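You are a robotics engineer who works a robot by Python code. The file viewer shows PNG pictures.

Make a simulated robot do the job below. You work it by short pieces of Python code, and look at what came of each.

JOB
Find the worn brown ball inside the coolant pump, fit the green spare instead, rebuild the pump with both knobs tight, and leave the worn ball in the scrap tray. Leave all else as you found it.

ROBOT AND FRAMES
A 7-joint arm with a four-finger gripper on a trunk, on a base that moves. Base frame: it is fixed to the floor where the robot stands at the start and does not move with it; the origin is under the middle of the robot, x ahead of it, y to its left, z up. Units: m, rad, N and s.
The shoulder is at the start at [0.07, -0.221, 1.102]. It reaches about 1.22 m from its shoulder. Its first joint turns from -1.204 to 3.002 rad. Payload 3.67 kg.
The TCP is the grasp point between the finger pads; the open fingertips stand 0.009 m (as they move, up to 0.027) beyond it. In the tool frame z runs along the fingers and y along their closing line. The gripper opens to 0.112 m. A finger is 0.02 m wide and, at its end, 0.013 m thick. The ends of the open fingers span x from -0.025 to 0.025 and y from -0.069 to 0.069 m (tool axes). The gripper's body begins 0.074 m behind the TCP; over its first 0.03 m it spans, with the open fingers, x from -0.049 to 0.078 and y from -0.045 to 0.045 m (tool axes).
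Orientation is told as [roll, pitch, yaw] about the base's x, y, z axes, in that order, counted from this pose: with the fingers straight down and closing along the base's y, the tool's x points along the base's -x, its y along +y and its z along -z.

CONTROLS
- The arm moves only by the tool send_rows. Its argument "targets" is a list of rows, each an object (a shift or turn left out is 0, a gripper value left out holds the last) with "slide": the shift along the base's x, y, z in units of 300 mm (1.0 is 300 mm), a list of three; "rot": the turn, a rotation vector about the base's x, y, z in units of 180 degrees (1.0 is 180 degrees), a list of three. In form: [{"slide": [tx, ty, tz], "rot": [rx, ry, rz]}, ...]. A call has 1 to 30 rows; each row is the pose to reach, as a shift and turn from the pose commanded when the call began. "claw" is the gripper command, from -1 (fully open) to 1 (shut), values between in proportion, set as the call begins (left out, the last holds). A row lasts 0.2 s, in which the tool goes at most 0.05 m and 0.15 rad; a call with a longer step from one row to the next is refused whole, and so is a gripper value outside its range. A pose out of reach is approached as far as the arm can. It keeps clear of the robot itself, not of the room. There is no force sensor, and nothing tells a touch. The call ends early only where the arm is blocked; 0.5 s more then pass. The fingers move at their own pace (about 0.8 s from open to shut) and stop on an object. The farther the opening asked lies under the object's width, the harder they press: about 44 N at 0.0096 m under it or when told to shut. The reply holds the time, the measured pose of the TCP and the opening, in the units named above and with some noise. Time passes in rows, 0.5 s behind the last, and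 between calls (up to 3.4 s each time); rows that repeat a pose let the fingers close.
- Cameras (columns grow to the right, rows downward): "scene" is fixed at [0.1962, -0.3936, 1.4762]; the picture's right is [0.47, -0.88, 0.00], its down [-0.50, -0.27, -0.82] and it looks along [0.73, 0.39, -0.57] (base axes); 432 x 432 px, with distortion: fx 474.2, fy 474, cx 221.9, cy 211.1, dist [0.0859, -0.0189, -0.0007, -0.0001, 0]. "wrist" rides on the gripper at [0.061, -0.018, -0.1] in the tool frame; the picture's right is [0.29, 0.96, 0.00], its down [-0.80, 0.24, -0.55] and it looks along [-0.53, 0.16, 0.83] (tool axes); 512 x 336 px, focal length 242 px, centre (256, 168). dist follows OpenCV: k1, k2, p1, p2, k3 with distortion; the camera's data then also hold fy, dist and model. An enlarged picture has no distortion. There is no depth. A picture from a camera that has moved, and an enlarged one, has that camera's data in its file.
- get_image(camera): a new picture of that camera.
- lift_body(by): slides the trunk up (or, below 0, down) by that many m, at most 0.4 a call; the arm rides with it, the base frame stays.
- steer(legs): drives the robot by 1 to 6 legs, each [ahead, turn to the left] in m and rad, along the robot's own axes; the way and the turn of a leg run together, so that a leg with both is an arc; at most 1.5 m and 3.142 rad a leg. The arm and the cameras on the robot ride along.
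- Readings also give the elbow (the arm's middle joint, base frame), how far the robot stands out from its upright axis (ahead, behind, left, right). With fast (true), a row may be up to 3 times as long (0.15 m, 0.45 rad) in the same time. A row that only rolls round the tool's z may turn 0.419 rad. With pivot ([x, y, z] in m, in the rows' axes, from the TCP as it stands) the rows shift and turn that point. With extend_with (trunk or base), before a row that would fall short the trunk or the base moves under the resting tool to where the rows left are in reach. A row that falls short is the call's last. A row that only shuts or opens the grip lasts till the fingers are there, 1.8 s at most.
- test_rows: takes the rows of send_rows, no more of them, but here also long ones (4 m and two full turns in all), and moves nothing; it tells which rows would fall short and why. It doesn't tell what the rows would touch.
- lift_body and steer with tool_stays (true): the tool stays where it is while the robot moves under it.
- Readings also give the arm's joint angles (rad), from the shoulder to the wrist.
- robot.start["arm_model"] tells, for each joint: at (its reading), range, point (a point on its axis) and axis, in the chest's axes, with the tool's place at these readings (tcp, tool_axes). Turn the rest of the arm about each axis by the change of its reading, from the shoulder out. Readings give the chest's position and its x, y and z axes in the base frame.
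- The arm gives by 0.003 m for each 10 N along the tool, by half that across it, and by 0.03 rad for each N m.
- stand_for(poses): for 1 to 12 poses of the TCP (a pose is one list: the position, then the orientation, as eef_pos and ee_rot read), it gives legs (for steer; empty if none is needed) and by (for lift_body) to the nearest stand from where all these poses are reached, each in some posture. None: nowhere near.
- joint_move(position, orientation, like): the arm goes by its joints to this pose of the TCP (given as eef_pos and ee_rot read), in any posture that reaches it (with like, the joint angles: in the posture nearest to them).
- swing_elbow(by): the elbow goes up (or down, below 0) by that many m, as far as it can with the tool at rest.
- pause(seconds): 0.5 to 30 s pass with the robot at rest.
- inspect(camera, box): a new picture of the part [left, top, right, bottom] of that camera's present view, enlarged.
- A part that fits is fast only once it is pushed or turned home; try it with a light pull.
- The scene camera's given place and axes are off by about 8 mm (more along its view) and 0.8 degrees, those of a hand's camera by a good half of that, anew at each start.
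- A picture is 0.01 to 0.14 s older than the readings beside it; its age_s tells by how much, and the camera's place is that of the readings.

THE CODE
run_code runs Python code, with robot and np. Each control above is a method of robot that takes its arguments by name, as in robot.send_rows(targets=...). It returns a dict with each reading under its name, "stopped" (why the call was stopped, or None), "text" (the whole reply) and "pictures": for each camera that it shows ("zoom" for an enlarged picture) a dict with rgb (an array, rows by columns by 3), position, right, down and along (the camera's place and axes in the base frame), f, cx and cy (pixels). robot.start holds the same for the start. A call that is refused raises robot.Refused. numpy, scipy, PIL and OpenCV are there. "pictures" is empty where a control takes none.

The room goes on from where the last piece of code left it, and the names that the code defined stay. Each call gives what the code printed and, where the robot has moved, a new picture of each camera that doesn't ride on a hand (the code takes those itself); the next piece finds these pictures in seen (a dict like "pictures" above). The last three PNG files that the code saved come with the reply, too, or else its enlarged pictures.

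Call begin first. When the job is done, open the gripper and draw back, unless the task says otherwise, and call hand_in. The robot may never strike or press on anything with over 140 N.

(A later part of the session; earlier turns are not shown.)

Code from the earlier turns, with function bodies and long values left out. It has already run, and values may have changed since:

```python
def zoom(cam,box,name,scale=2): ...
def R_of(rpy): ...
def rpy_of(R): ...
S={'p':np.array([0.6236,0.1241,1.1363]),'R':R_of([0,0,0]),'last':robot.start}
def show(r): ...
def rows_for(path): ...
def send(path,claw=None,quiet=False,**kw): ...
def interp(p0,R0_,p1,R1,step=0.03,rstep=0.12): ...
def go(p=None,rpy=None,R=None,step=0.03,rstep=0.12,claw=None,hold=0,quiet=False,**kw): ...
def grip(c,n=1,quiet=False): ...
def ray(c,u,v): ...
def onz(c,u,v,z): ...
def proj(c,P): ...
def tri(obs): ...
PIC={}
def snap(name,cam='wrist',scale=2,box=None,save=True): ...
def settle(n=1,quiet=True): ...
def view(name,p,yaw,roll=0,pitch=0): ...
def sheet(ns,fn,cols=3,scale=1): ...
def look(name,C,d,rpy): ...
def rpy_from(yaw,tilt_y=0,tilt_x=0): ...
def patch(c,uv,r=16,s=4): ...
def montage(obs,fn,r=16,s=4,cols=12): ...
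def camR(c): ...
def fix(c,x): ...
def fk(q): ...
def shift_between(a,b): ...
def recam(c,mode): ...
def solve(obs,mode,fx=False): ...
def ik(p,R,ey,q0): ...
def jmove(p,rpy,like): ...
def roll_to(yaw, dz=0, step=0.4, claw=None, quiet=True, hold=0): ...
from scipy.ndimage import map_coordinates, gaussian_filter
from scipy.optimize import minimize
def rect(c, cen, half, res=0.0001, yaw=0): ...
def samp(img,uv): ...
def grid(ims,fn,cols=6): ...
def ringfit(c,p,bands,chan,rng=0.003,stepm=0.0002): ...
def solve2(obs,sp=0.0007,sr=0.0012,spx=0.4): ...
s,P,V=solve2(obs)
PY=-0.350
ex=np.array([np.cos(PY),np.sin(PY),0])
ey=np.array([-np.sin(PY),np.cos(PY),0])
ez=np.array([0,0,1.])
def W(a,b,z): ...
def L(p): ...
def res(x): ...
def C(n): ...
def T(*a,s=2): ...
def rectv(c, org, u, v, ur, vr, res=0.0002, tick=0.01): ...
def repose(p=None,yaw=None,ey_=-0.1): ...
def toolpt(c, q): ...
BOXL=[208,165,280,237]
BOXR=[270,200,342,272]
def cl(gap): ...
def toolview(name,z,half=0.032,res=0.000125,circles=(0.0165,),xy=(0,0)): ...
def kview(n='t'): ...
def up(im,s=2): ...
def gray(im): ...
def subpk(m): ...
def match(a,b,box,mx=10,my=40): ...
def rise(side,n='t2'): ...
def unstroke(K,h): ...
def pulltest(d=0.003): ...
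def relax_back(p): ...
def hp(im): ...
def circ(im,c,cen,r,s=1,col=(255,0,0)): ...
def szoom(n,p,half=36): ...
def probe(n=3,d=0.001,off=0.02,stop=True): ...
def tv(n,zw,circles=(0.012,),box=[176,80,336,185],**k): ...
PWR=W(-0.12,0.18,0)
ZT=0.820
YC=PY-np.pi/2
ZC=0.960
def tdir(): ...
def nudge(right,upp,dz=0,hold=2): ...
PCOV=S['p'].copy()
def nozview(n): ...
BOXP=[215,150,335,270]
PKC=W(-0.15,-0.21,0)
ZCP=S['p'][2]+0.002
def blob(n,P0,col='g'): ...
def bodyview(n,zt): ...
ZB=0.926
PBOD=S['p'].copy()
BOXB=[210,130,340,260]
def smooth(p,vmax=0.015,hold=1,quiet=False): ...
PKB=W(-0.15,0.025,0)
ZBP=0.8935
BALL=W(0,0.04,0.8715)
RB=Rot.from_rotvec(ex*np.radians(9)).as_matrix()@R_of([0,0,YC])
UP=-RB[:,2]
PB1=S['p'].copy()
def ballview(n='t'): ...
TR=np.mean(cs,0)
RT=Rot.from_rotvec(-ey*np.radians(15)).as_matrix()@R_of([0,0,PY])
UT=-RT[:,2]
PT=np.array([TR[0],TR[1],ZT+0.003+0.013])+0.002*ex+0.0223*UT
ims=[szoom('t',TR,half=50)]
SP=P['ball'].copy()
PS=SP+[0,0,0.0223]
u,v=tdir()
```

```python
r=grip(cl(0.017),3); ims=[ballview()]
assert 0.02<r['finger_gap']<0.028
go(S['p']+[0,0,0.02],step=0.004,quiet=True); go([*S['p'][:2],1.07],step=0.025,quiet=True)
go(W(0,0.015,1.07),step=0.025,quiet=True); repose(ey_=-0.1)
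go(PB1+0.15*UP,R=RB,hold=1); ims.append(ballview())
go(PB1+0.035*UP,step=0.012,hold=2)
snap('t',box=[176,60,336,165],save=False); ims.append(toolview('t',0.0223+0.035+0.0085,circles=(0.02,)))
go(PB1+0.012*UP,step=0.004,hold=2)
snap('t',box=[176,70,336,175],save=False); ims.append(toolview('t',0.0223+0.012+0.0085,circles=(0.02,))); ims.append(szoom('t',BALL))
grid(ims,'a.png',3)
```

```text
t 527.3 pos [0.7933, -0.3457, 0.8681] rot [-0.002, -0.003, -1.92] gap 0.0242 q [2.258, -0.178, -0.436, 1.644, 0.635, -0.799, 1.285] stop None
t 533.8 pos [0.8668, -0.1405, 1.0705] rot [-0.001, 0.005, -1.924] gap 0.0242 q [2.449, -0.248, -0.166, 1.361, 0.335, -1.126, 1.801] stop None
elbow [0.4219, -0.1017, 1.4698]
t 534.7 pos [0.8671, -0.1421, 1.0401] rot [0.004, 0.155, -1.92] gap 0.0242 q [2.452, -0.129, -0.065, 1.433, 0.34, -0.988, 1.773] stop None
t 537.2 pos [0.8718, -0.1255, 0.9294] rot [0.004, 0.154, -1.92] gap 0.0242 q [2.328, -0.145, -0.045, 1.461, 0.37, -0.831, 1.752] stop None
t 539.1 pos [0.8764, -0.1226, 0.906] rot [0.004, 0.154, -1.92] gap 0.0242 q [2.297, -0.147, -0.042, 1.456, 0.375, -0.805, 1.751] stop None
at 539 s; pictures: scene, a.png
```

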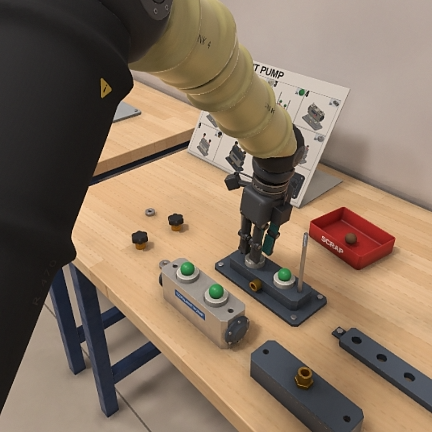

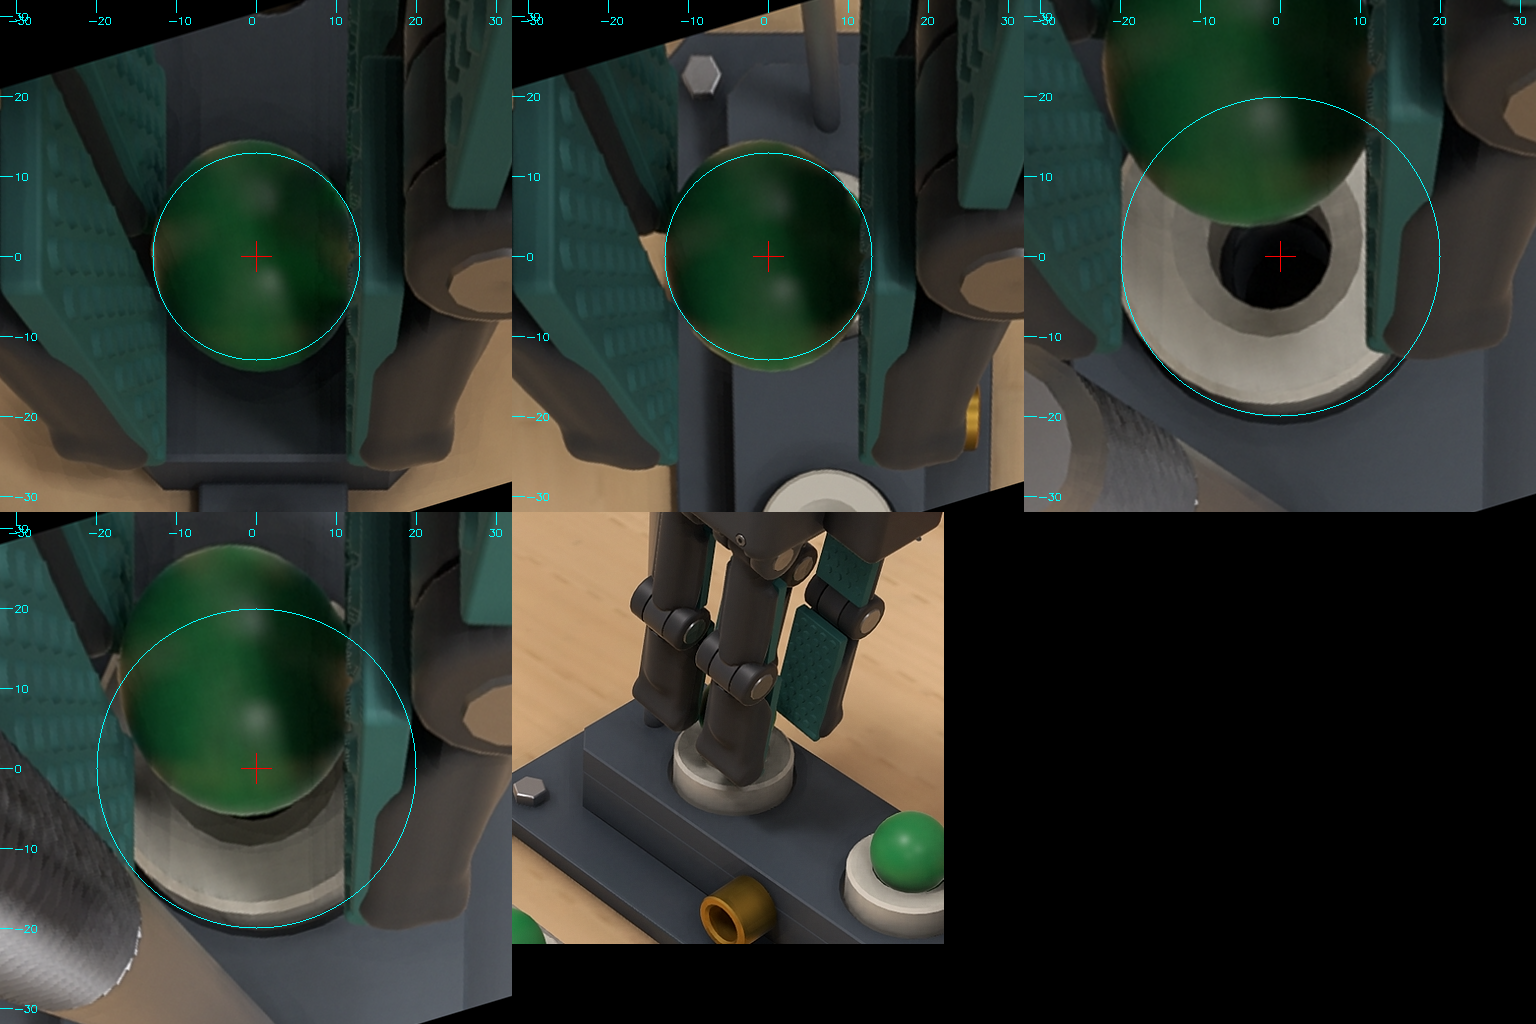

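```python
go(PB1+0.003*UP,step=0.003,hold=2); go(PB1+0.0008*UP,step=0.001,hold=2)
ims=[ballview()]
grip(cl(0.029),2); grip(cl(0.038),2); ims.append(ballview())
go(PB1+0.05*UP,step=0.005,quiet=True); go(PB1+0.18*UP,step=0.015,hold=1)
ims.append(szoom('v2',W(0,0.02,0.875),half=36)); ims.append(PIC['v1']['rgb'])
grid(ims,'a.png',2)
```

```text
t 540.3 pos [0.875, -0.1214, 0.897] rot [0.004, 0.154, -1.92] gap 0.0242 q [2.285, -0.148, -0.042, 1.454, 0.377, -0.794, 1.749] stop None
t 541.3 pos [0.8755, -0.122, 0.8947] rot [0.004, 0.154, -1.92] gap 0.0242 q [2.281, -0.147, -0.042, 1.454, 0.377, -0.792, 1.747] stop None
t 542.3 pos [0.8759, -0.1225, 0.8949] rot [0.004, 0.155, -1.92] gap 0.0291 q [2.279, -0.147, -0.042, 1.454, 0.377, -0.791, 1.747] stop None
t 543.1 pos [0.8761, -0.1202, 0.8936] rot [0.002, 0.155, -1.92] gap 0.0378 q [2.279, -0.147, -0.04, 1.454, 0.377, -0.791, 1.747] stop None
t 547.7 pos [0.8664, -0.1482, 1.0716] rot [0.004, 0.155, -1.92] gap 0.0378 q [2.484, -0.122, -0.068, 1.417, 0.33, -1.031, 1.778] stop None
at 548 s; pictures: scene, a.png
```

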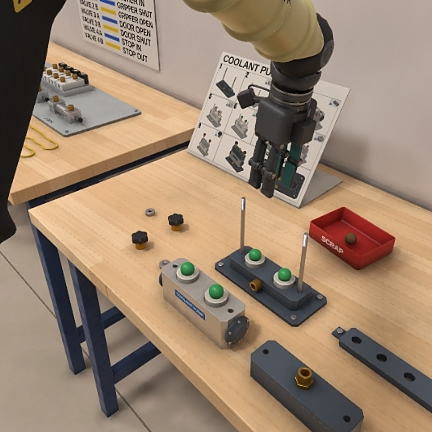

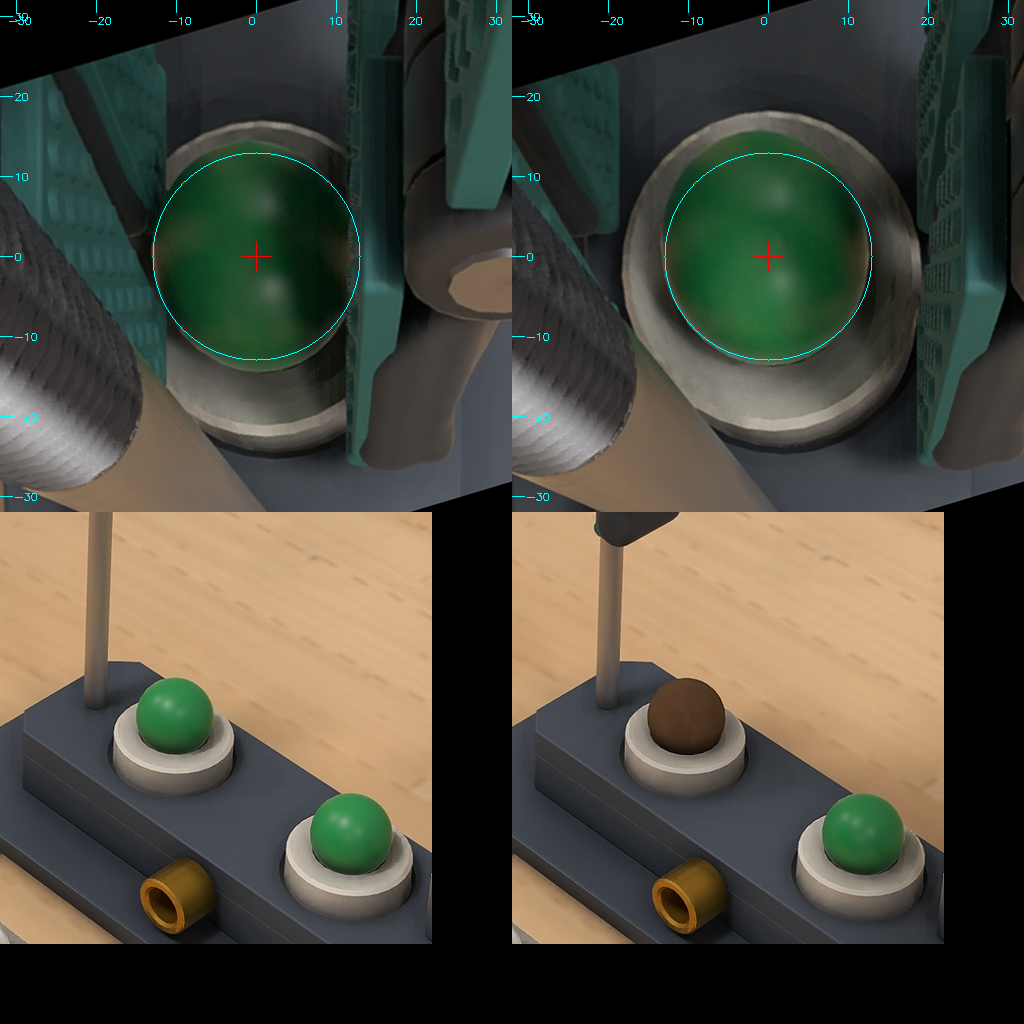

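```python
go(W(-0.05,0.02,1.07),R=R_of([0,0,YC]),quiet=True,claw=cl(0.08)); S['yaw']=YC
go(PKB+[0,0,1.05],quiet=True); go(PKB+[0,0,0.96],step=0.02,hold=1); a=bodyview('t',0.96-ZT-(0.9335-0.854))
go(PKB+[0,0,ZBP],step=0.008,hold=2)
def bv(n): 
    return toolview(n,ZB-0.9335,half=0.064,res=0.00025,circles=())
b=bodyview('b7',ZB-0.9335)
def cmpbody(n,ref='b2'):
    A=bv(ref);B=bv(n); m=match(A,B,(170,325,345,505),mx=25,my=25); m2=match(A,B,(185,60,335,230),mx=25,my=25)
    print('near seat shift right %.2f up %.2f mm s %.2f | far right %.2f up %.2f s %.2f'%(m[0]/4,-m[1]/4,m[2],m2[0]/4,-m2[1]/4,m2[2]))
cmpbody('b7')
grid([a,b,bv('b2')],'a.png',3)
```

```text
t 551.7 pos [0.7298, -0.0787, 0.9602] rot [-0.002, -0.002, -1.92] gap 0.0796 q [2.566, -0.22, 0.093, 1.799, 0.194, -0.756, 1.977] stop None
t 554.1 pos [0.7298, -0.0798, 0.8943] rot [-0.002, -0.002, -1.92] gap 0.0796 q [2.471, -0.223, 0.091, 1.808, 0.192, -0.653, 1.979] stop None
near seat shift right -0.05 up 0.56 mm s 0.95 | far right 0.03 up -0.31 s 0.98
at 554 s; pictures: scene, a.png
```

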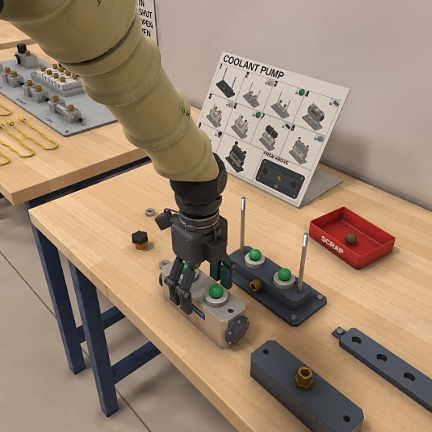

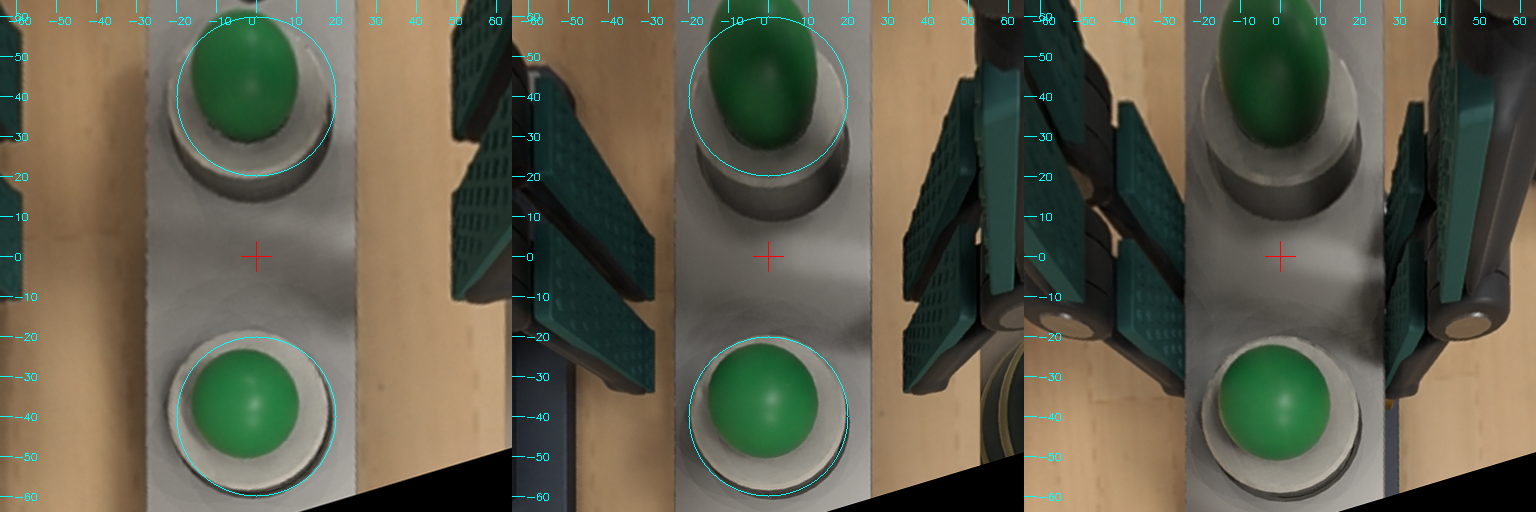

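```python
r=grip(1,3); bodyview('b8',0); cmpbody('b8')
go(S['p']+[0,0,0.012],step=0.002,hold=1)
smooth([*S['p'][:2],PBOD[2]+0.175]); smooth(PBOD+[0,0,0.175])
bodyview('b8',0); cmpbody('b8')
go(PBOD+[0,0,0.146],step=0.004,hold=3)
def cmpscene(ref,boxes,B=BOXB):
    c=snap('t',cam='scene',box=B,save=False); cc=C('t'); p0=S['p']-[0,0,0.02]
    J=np.stack([(proj(cc,p0+d*0.001)-proj(cc,p0)) for d in (ex,ey,ez)],1)
    for b in boxes:
        m=match(PIC[ref]['rgb'],c['rgb'],b,mx=15,my=15); print('scene shift px',np.round(m,2))
    print('px per mm (a,b,z)',J.round(2).tolist())
    return np.dstack([gray(PIC[ref]['rgb']),gray(c['rgb']),gray(c['rgb'])]).astype(np.uint8)
ov=cmpscene('bh146',[(85,88,135,120),(315,195,365,230),(335,240,395,335)])
snap('t2',save=False)
grid([up(ov),up(PIC['t']['rgb'])],'a.png',2)
grid([PIC['bw146']['rgb'],PIC['t2']['rgb']],'b.png',2)
```

```text
t 555.3 pos [0.7294, -0.08, 0.8944] rot [-0.006, 0.0, -1.918] gap 0.056 q [2.47, -0.222, 0.091, 1.808, 0.192, -0.654, 1.977] stop None
near seat shift right 0.01 up 0.39 mm s 0.97 | far right 0.06 up -0.32 s 0.98
t 557.2 pos [0.7308, -0.0794, 0.9047] rot [-0.008, -0.002, -1.921] gap 0.056 q [2.489, -0.22, 0.091, 1.808, 0.194, -0.672, 1.976] stop None
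t 561.6 pos [0.7301, -0.0803, 1.1009] rot [-0.008, -0.002, -1.921] gap 0.056 q [2.724, -0.197, 0.091, 1.712, 0.171, -1.002, 1.991] stop None
t 566.4 pos [0.8634, -0.1553, 1.1014] rot [0.004, -0.003, -1.921] gap 0.056 q [2.496, -0.113, -0.012, 1.356, 0.105, -1.134, 1.934] stop None
near seat shift right 0.02 up 0.40 mm s 0.97 | far right 0.08 up -0.32 s 0.99
t 568.6 pos [0.8627, -0.1554, 1.0714] rot [0.004, -0.003, -1.921] gap 0.056 q [2.475, -0.115, -0.016, 1.386, 0.11, -1.086, 1.929] stop None
scene shift px [-0.39  1.74  0.91]
scene shift px [0.61 2.44 0.9 ]
scene shift px [1.06 1.97 0.88]
px per mm (a,b,z) [[1.32, -1.43, 0.12], [-0.68, -0.75, -1.66]]
at 569 s; pictures: scene, a.png, b.png
```

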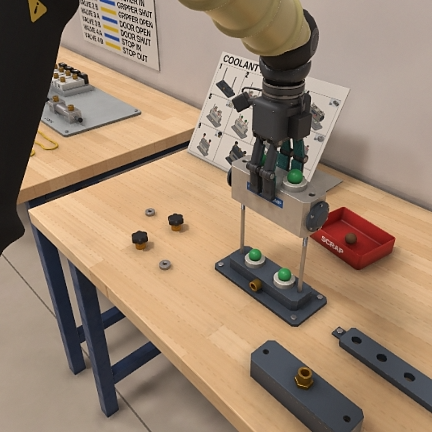

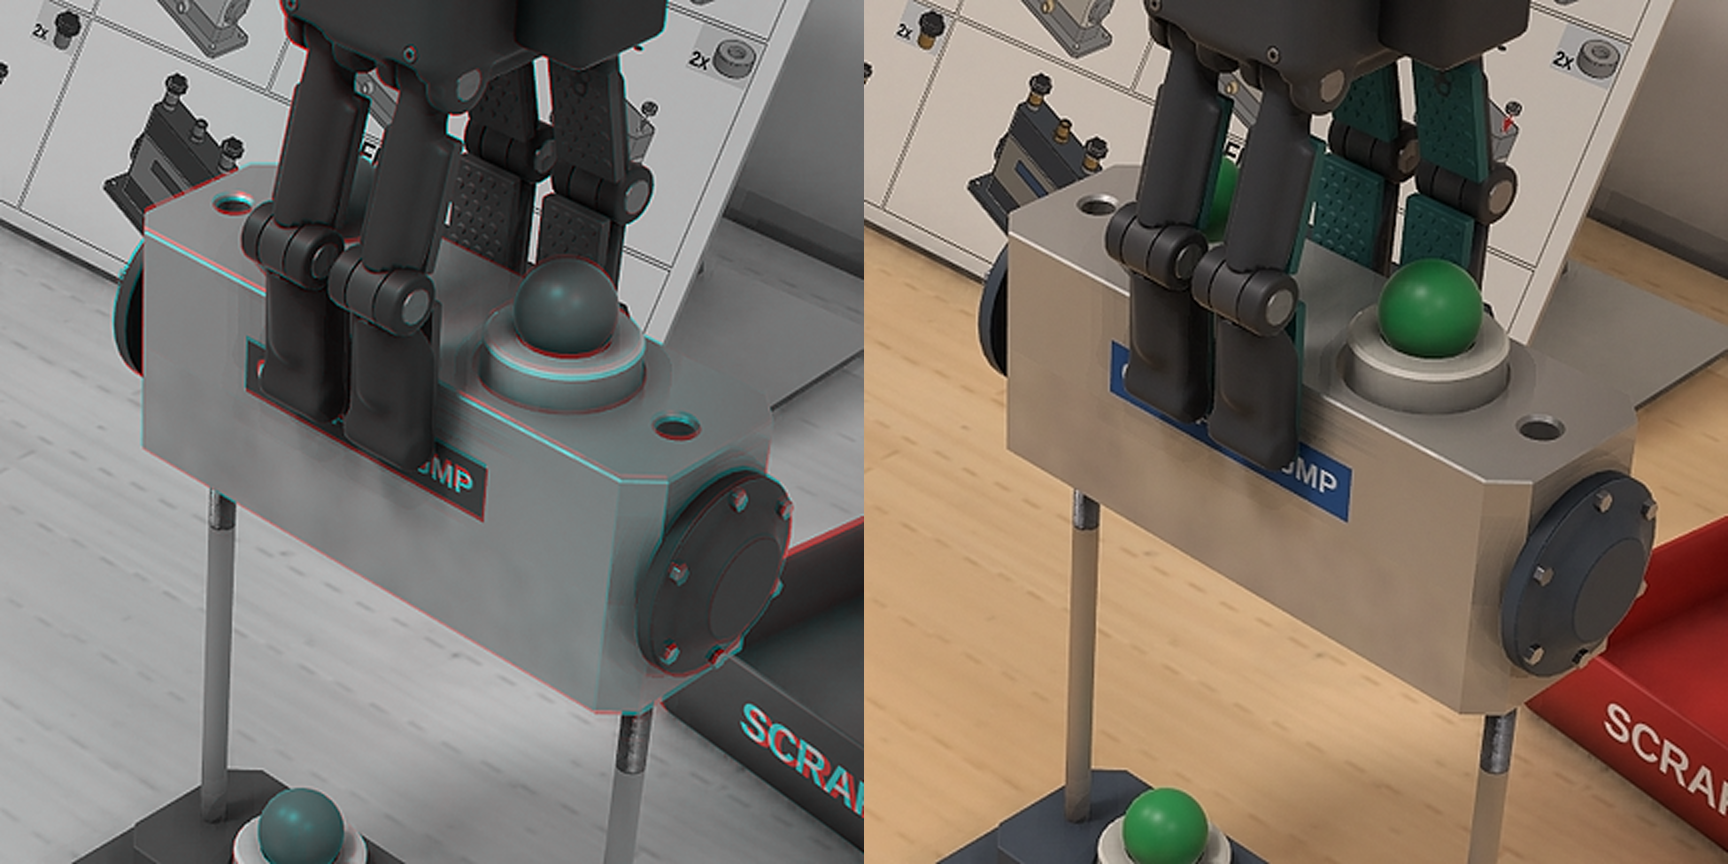

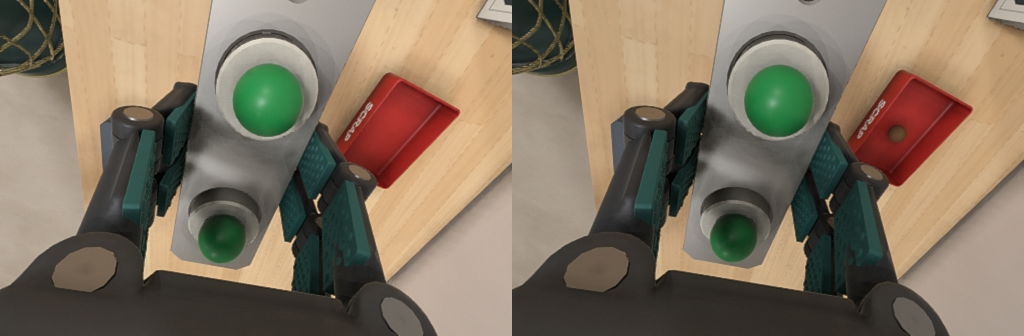

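```python
def lower(Pz,hs,step=0.002,tol=0.0028):
    for h in hs:
        r=go(Pz+[0,0,h],step=step,hold=2,quiet=True); e=(np.array(r['eef_pos'])-S['p'])*1000
        print('h %.3f err'%h,e.round(1),'rot',r['ee_rot'])
        if e[2]>tol*1000 or r['stopped']: return False
    return True
ok=lower(PBOD,[0.139,0.135,0.131,0.126,0.12])
bodyview('b9',0); cmpbody('b9','b8')
ims=[snap('t',cam='scene',box=BOXB,save=False)['rgb']]
if ok:
    ok=lower(PBOD,[0.105,0.09,0.075,0.068,0.06,0.045],step=0.003)
    ims.append(snap('t',cam='scene',box=BOXB,save=False)['rgb']); ims.append(PIC['bh45']['rgb'])
bodyview('b9',0); cmpbody('b9','b8')
grid(ims,'a.png',3)
```

```text
h 0.139 err [-0.7 -0.6 -0.3] rot [0.004, -0.003, -1.921]
h 0.135 err [-1.2  0.2 -0.4] rot [0.004, -0.003, -1.921]
h 0.131 err [-1.   0.   0.4] rot [0.004, -0.003, -1.921]
h 0.126 err [-0.5  0.5  0. ] rot [0.002, -0.001, -1.921]
h 0.120 err [ 0.5 -0.3 -0.1] rot [-0.001, 0.0, -1.921]
near seat shift right -0.01 up 0.00 mm s 1.00 | far right 0.01 up -0.03 s 1.00
h 0.105 err [-0.1  0.4  0.2] rot [0.001, 0.0, -1.921]
h 0.090 err [0.8 0.6 0.7] rot [0.001, 0.0, -1.921]
h 0.075 err [ 0.2 -0.2 -0.2] rot [-0.001, 0.0, -1.921]
h 0.068 err [-0.9  0.2  0.9] rot [0.001, 0.0, -1.921]
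h 0.060 err [-0.3  0.3  0.4] rot [0.001, 0.0, -1.921]
h 0.045 err [-0.9  0.1 -0.6] rot [0.001, 0.0, -1.921]
near seat shift right -0.01 up 0.01 mm s 1.00 | far right -0.04 up 0.01 s 1.00
at 582 s; pictures: scene, a.png
```

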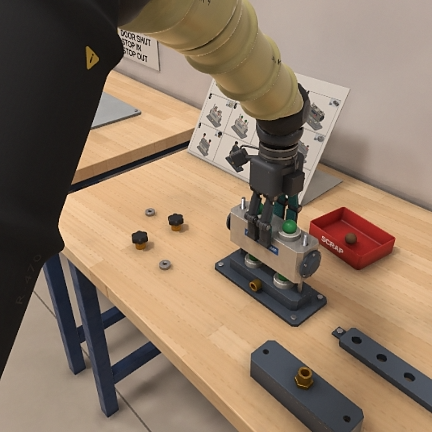

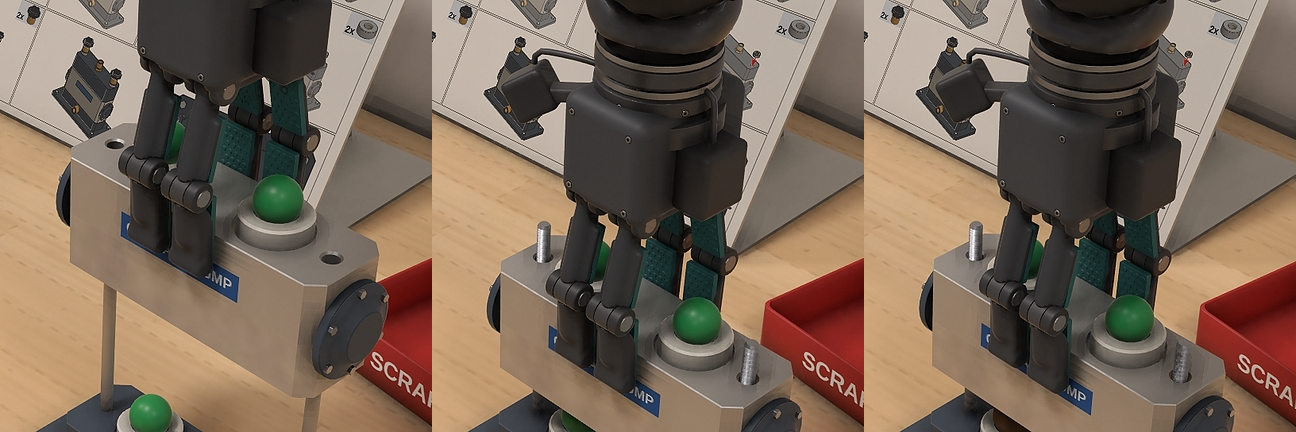

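```python
ok=lower(PBOD,[0.032,0.02,0.012,0.008,0.004,0.002,0.0,-0.001],step=0.002)
print(ok); bodyview('b9',0); cmpbody('b9','b8')
c=snap('t',cam='scene',box=[205,175,355,335],save=False)
ov=np.dstack([gray(PIC['refP']['rgb']),gray(c['rgb']),gray(c['rgb'])]).astype(np.uint8)
print(match(PIC['refP']['rgb'],c['rgb'],(255,245,330,335),mx=10,my=20))
grid([up(ov),up(c['rgb'])],'a.png',2)
```

```text
h 0.032 err [0.2 1.5 0.3] rot [0.001, 0.0, -1.921]
h 0.020 err [-0.8 -0.7  0.5] rot [0.001, 0.0, -1.921]
h 0.012 err [-0.2  0.9 -0.6] rot [-0.001, 0.0, -1.921]
h 0.008 err [-1.8 -0.8  0.3] rot [0.001, 0.0, -1.921]
h 0.004 err [-0.6 -1.  -1.1] rot [0.001, 0.0, -1.921]
h 0.002 err [-0.4  0.7 -0.6] rot [-0.001, -0.001, -1.921]
h 0.000 err [-0.1  0.5  1.3] rot [-0.003, 0.0, -1.921]
h -0.001 err [-0.3  1.   2.2] rot [-0.004, -0.002, -1.918]
True
near seat shift right -0.03 up -0.03 mm s 0.99 | far right -0.08 up -0.00 s 0.99
(np.float32(0.61961746), np.float32(0.3144207), 0.8347720503807068)
at 591 s; pictures: scene, a.png
```

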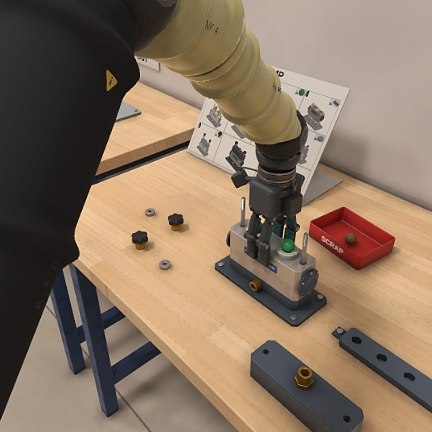

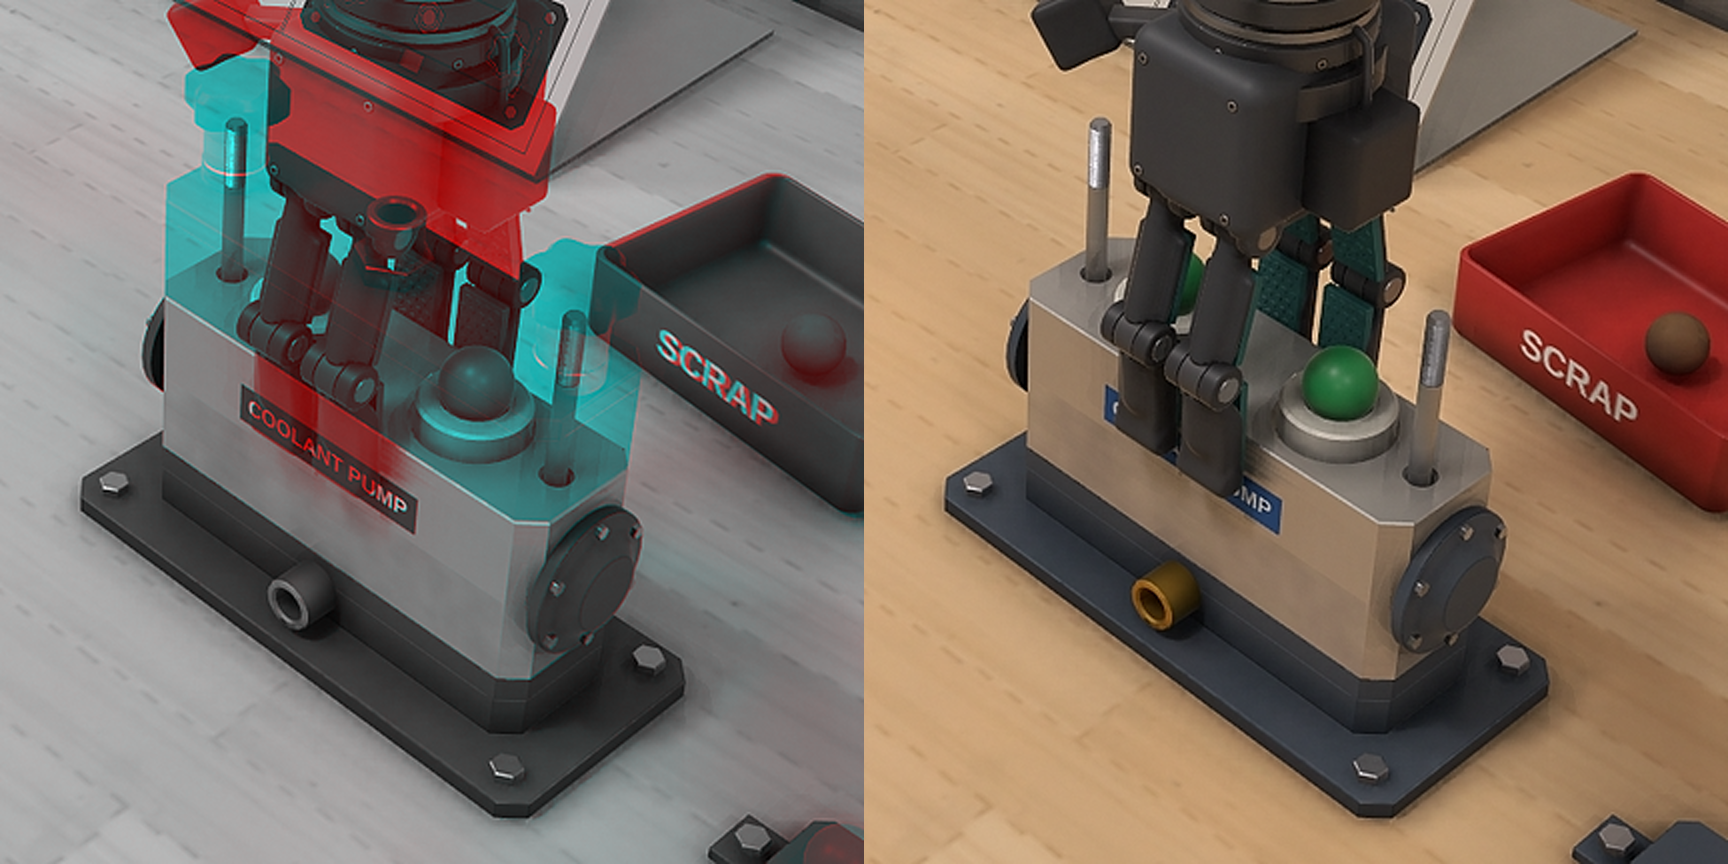

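```python
go(PBOD+[0,0,0.0005],hold=1,quiet=True); grip(cl(0.066),2); grip(cl(0.08),1,True)
go(PBOD+[0,0,0.07],step=0.01,quiet=True); go([*PBOD[:2],1.07],quiet=True)
a=szoom('t',W(0,0,0.94),half=40)
go(W(-0.15,-0.1,1.07),quiet=True); go(PKC+[0,0,1.0],quiet=True); go(PKC+[0,0,0.92],step=0.02,hold=1); go(PKC+[0,0,ZCP],step=0.008,hold=2)
def nv(n): return toolview(n,ZC-0.9896,circles=())
def cmpcov(n,ref='cv1'):
    nozview(n); A=nv(ref);B=nv(n); m=match(A,B,(165,165,345,345),mx=40,my=40); m2=match(A,B,(180,370,370,470),mx=40,my=40)
    print('nozzle shift right %.2f up %.2f s %.2f | hex right %.2f up %.2f s %.2f'%(m[0]/8,-m[1]/8,m[2],m2[0]/8,-m2[1]/8,m2[2]))
cmpcov('cv5')
grid([a,PIC['u2']['rgb'],nozview('cv5')],'a.png',3)
```

```text
t 593.5 pos [0.8623, -0.1564, 0.9268] rot [-0.004, -0.004, -1.92] gap 0.0656 q [2.325, -0.12, -0.014, 1.452, 0.122, -0.878, 1.92] stop None
t 601.3 pos [0.6486, -0.2988, 0.9192] rot [-0.003, 0.001, -1.923] gap 0.0795 q [2.602, 0.059, -0.122, 2.042, 0.023, -0.562, 1.766] stop None
t 603.4 pos [0.6481, -0.3009, 0.856] rot [-0.003, 0.001, -1.921] gap 0.0795 q [2.496, 0.068, -0.119, 2.042, 0.038, -0.454, 1.751] stop None
nozzle shift right 0.04 up -1.72 s 0.93 | hex right 0.07 up -1.19 s 0.90
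at 603 s; pictures: scene, a.png
```

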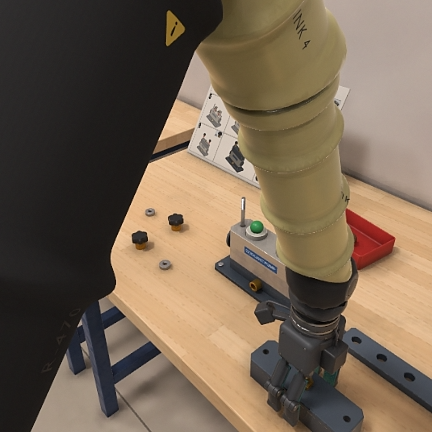

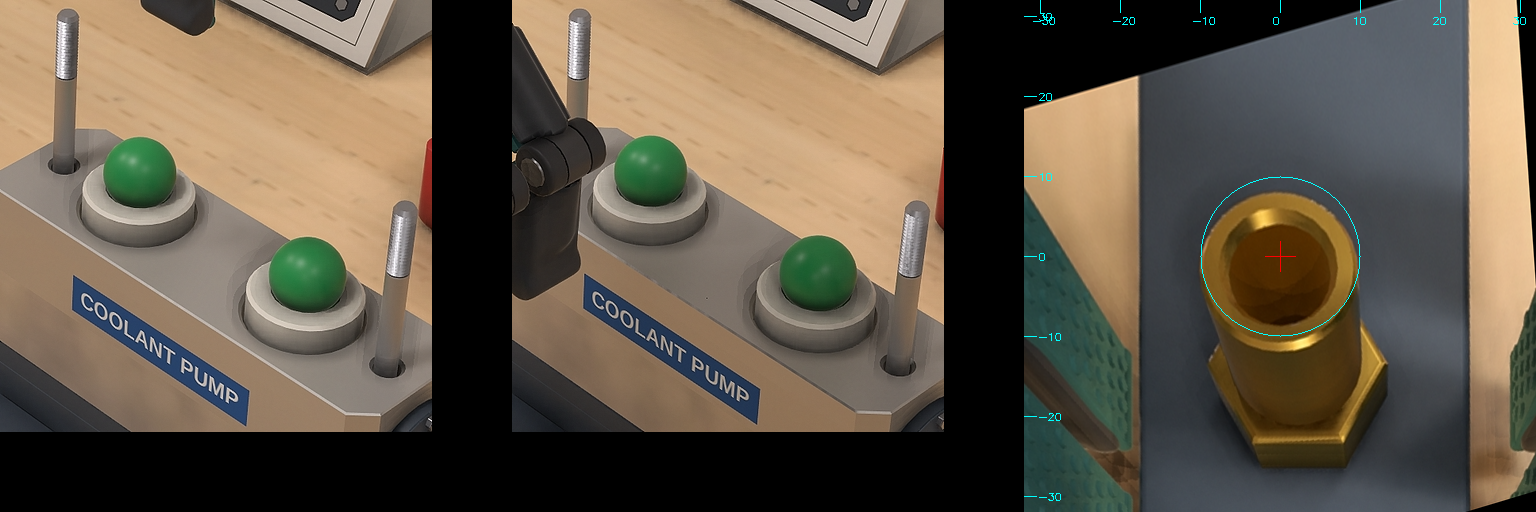

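```python
nudge(0,-1.4); cmpcov('cv5')
r=grip(1,3); cmpcov('cv6')
go(S['p']+[0,0,0.012],step=0.002,hold=1); cmpcov('cv6')
smooth([*S['p'][:2],PCOV[2]+0.11],vmax=0.025); smooth(W(-0.1,0,PCOV[2]+0.11),vmax=0.025); repose(ey_=-0.11); smooth(PCOV+[0,0,0.11]); cmpcov('cv6')
go(PCOV+[0,0,0.070],step=0.004,hold=3)
ov=cmpscene('cvh70',[(85,80,125,110),(320,200,365,235),(290,235,395,300)],BOXP)
grid([up(ov),up(PIC['t']['rgb'])],'a.png',2)
```

```text
t 604.1 pos [0.6496, -0.2995, 0.8574] rot [-0.003, 0.001, -1.921] gap 0.0795 q [2.496, 0.066, -0.117, 2.042, 0.038, -0.456, 1.752] stop None
nozzle shift right 0.33 up -1.09 s 0.91 | hex right 0.33 up -0.51 s 0.92
t 605.1 pos [0.6495, -0.2993, 0.8574] rot [-0.003, 0.001, -1.921] gap 0.0561 q [2.496, 0.066, -0.117, 2.04, 0.038, -0.457, 1.752] stop None
nozzle shift right 0.38 up -0.79 s 0.92 | hex right 0.28 up -0.35 s 0.97
t 606.6 pos [0.6499, -0.2988, 0.8676] rot [-0.003, 0.001, -1.921] gap 0.0561 q [2.515, 0.063, -0.119, 2.042, 0.042, -0.475, 1.751] stop None
nozzle shift right 0.36 up -0.79 s 0.92 | hex right 0.27 up -0.35 s 0.97
t 609.5 pos [0.6497, -0.2977, 1.0697] rot [-0.003, 0.001, -1.921] gap 0.0561 q [2.815, 0.026, -0.134, 1.969, 0.024, -0.85, 1.768] stop None
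t 612.6 pos [0.7676, -0.12, 1.0692] rot [-0.005, 0.001, -1.923] gap 0.0561 q [2.632, -0.154, 0.044, 1.656, 0.138, -0.974, 1.957] stop None
t 613.5 pos [0.7677, -0.1197, 1.0694] rot [-0.003, 0.001, -1.921] gap 0.0561 q [2.634, -0.204, -0.005, 1.656, 0.218, -0.984, 1.894] stop None
elbow [0.3514, -0.1158, 1.5292]
t 616.2 pos [0.8623, -0.1555, 1.0707] rot [-0.003, 0.001, -1.921] gap 0.0561 q [2.466, -0.157, -0.072, 1.381, 0.19, -1.098, 1.874] stop None
nozzle shift right 0.37 up -0.78 s 0.93 | hex right 0.27 up -0.40 s 0.98
t 618.9 pos [0.8617, -0.1555, 1.0296] rot [-0.003, 0.001, -1.921] gap 0.0561 q [2.433, -0.161, -0.072, 1.41, 0.197, -1.035, 1.869] stop None
scene shift px [1.61 2.07 0.97]
scene shift px [0.89 2.98 0.98]
scene shift px [ 2.06 -4.93  0.7 ]
px per mm (a,b,z) [[1.39, -1.5, 0.13], [-0.76, -0.84, -1.7]]
at 619 s; pictures: scene, a.png
```

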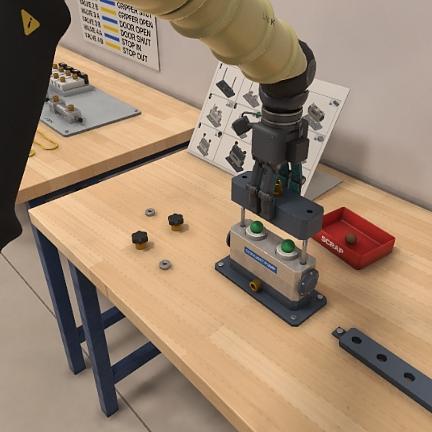

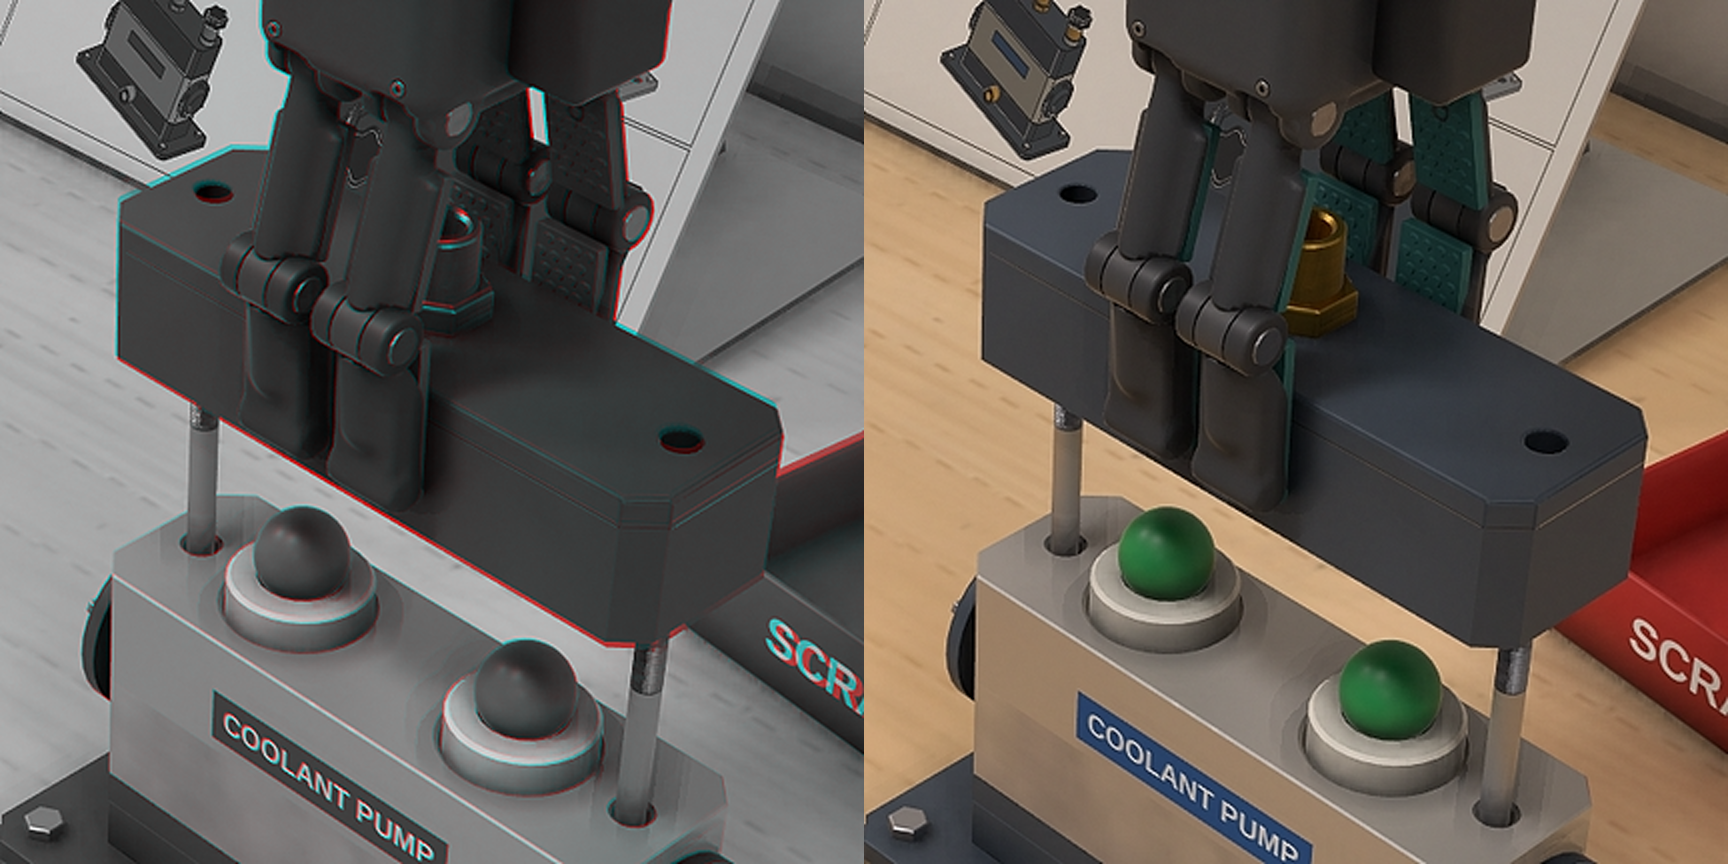

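```python
PC2=PCOV+0.0006*ey
ok=lower(PC2,[0.068,0.064,0.06,0.055,0.048]); cmpcov('cv7','cv6')
ims=[snap('t',cam='scene',box=BOXP,save=False)['rgb']]
if ok:
    ok=lower(PC2,[0.035,0.025,0.018,0.012,0.008,0.004,0.002,0.0,-0.001]); cmpcov('cv7','cv6')
print(ok)
c=snap('t',cam='scene',box=[205,175,355,335],save=False)
ov=np.dstack([gray(PIC['refP']['rgb']),gray(c['rgb']),gray(c['rgb'])]).astype(np.uint8)
grid([up(ov),up(c['rgb'])],'a.png',2)
```

```text
h 0.068 err [-0.7 -1.  -0.7] rot [-0.003, 0.001, -1.921]
h 0.064 err [ 0.3 -1.3 -0.5] rot [-0.003, 0.001, -1.921]
h 0.060 err [ 0.3 -0.2 -0.1] rot [-0.003, 0.001, -1.921]
h 0.055 err [ 1.  -0.1 -1.4] rot [-0.005, 0.001, -1.921]
h 0.048 err [-0.2  0.  -0.5] rot [-0.003, 0.001, -1.921]
nozzle shift right -0.00 up -0.02 s 1.00 | hex right -0.00 up -0.02 s 0.99
h 0.035 err [-0.9  1.1 -1.1] rot [-0.003, 0.001, -1.921]
h 0.025 err [ 0.2 -0.4  0. ] rot [-0.003, 0.001, -1.921]
h 0.018 err [ 0.1  0.1 -0.3] rot [-0.003, 0.001, -1.921]
h 0.012 err [-0.3  0.2  0.2] rot [-0.003, 0.001, -1.921]
h 0.008 err [-0.4 -0.4  0.7] rot [-0.003, 0.001, -1.921]
h 0.004 err [ 0.8 -0.6 -0.6] rot [-0.003, 0.001, -1.921]
h 0.002 err [-1.4 -0.9  0.7] rot [-0.003, 0.001, -1.921]
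h 0.000 err [-1.9 -1.   2.2] rot [-0.003, 0.001, -1.921]
h -0.001 err [-0.4 -0.5  2.9] rot [-0.003, 0.001, -1.919]
nozzle shift right -0.01 up -0.03 s 0.97 | hex right -0.01 up -0.02 s 0.99
False
at 634 s; pictures: scene, a.png
```

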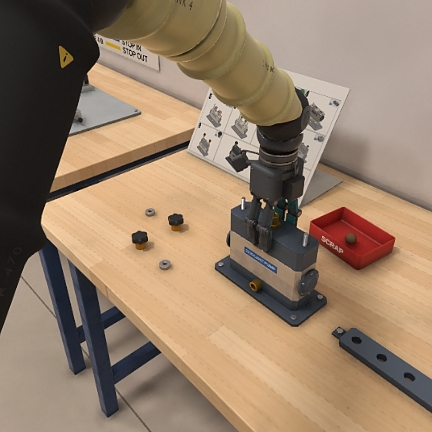

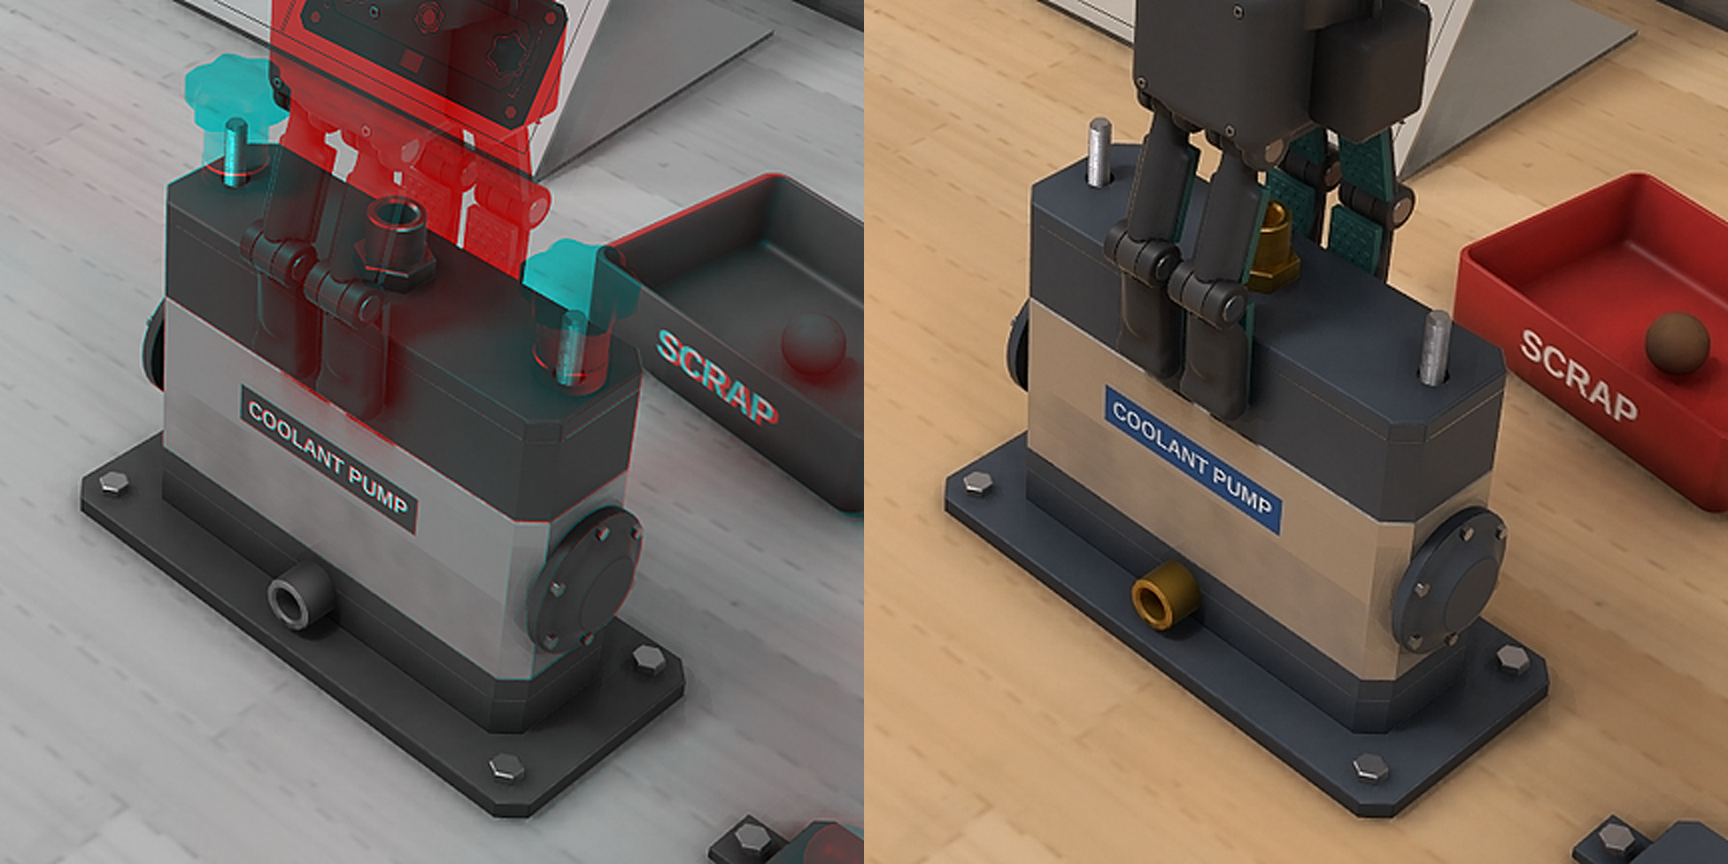

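```python
go(PC2+[0,0,0.001],hold=1,quiet=True); grip(cl(0.066),2,True); grip(cl(0.08),1,True)
go(PC2+[0,0,0.06],step=0.01,quiet=True); go([*PC2[:2],1.07],quiet=True)
go(PWR+[0,0,1.07],quiet=True,claw=cl(0.040)); roll_to(PY)
c=snap('cL',cam='scene',box=BOXL,save=False); d=snap('cR',cam='scene',box=BOXR,save=False)
print(match(PIC['refL']['rgb'],c['rgb'],(345,270,425,390),mx=6,my=10), match(PIC['refR']['rgb'],d['rgb'],(130,300,260,400),mx=10,my=10))
go(PWR+[0,0,0.88],step=0.025,hold=1); ZWT=0.8482
go(PWR+[0,0,ZWT+0.005],step=0.006,hold=2)
def ringtool(n,zt,bands,chan,rng=0.004):
    # centre of a ring lying zt beyond the TCP, as (right, up) mm in the tool picture
    im=toolview(n,zt,circles=()); g=gaussian_filter(chan(im.astype(float)),1.0); n0=im.shape[0]/2
    def sc(d): return -sum(w*map_coordinates(g,[n0-.5-d[1]*8+r*8*np.sin(tt),n0-.5+d[0]*8+r*8*np.cos(tt)],order=1).mean() for r,w,tt in bands)
    gs=np.arange(-rng*1e3,rng*1e3+.01,0.25); best=min((sc((a,b)),a,b) for a in gs for b in gs)
    o=minimize(sc,best[1:],method='Nelder-Mead',options=dict(initial_simplex=np.array(best[1:])+np.array([[0,0],[.2,0],[0,.2]])))
    return o.x
a=tv('g1',ZT+0.008)
grid([a,c['rgb'],d['rgb']],'a.png',3)
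```

```text
(np.float32(-0.67844486), np.float32(1.2384043), 0.9160152077674866) (np.float32(0.39021873), np.float32(1.4295521), 0.8511340618133545)
t 644.3 pos [0.8106, 0.0561, 0.8805] rot [0.0, -0.001, -0.349] gap 0.04 q [2.215, -0.04, 0.52, 1.475, -0.517, -0.869, 1.063] stop None
t 645.8 pos [0.8112, 0.0568, 0.8532] rot [0.0, -0.001, -0.349] gap 0.04 q [2.182, -0.054, 0.503, 1.468, -0.52, -0.836, 1.061] stop None
at 646 s; pictures: scene, a.png
```

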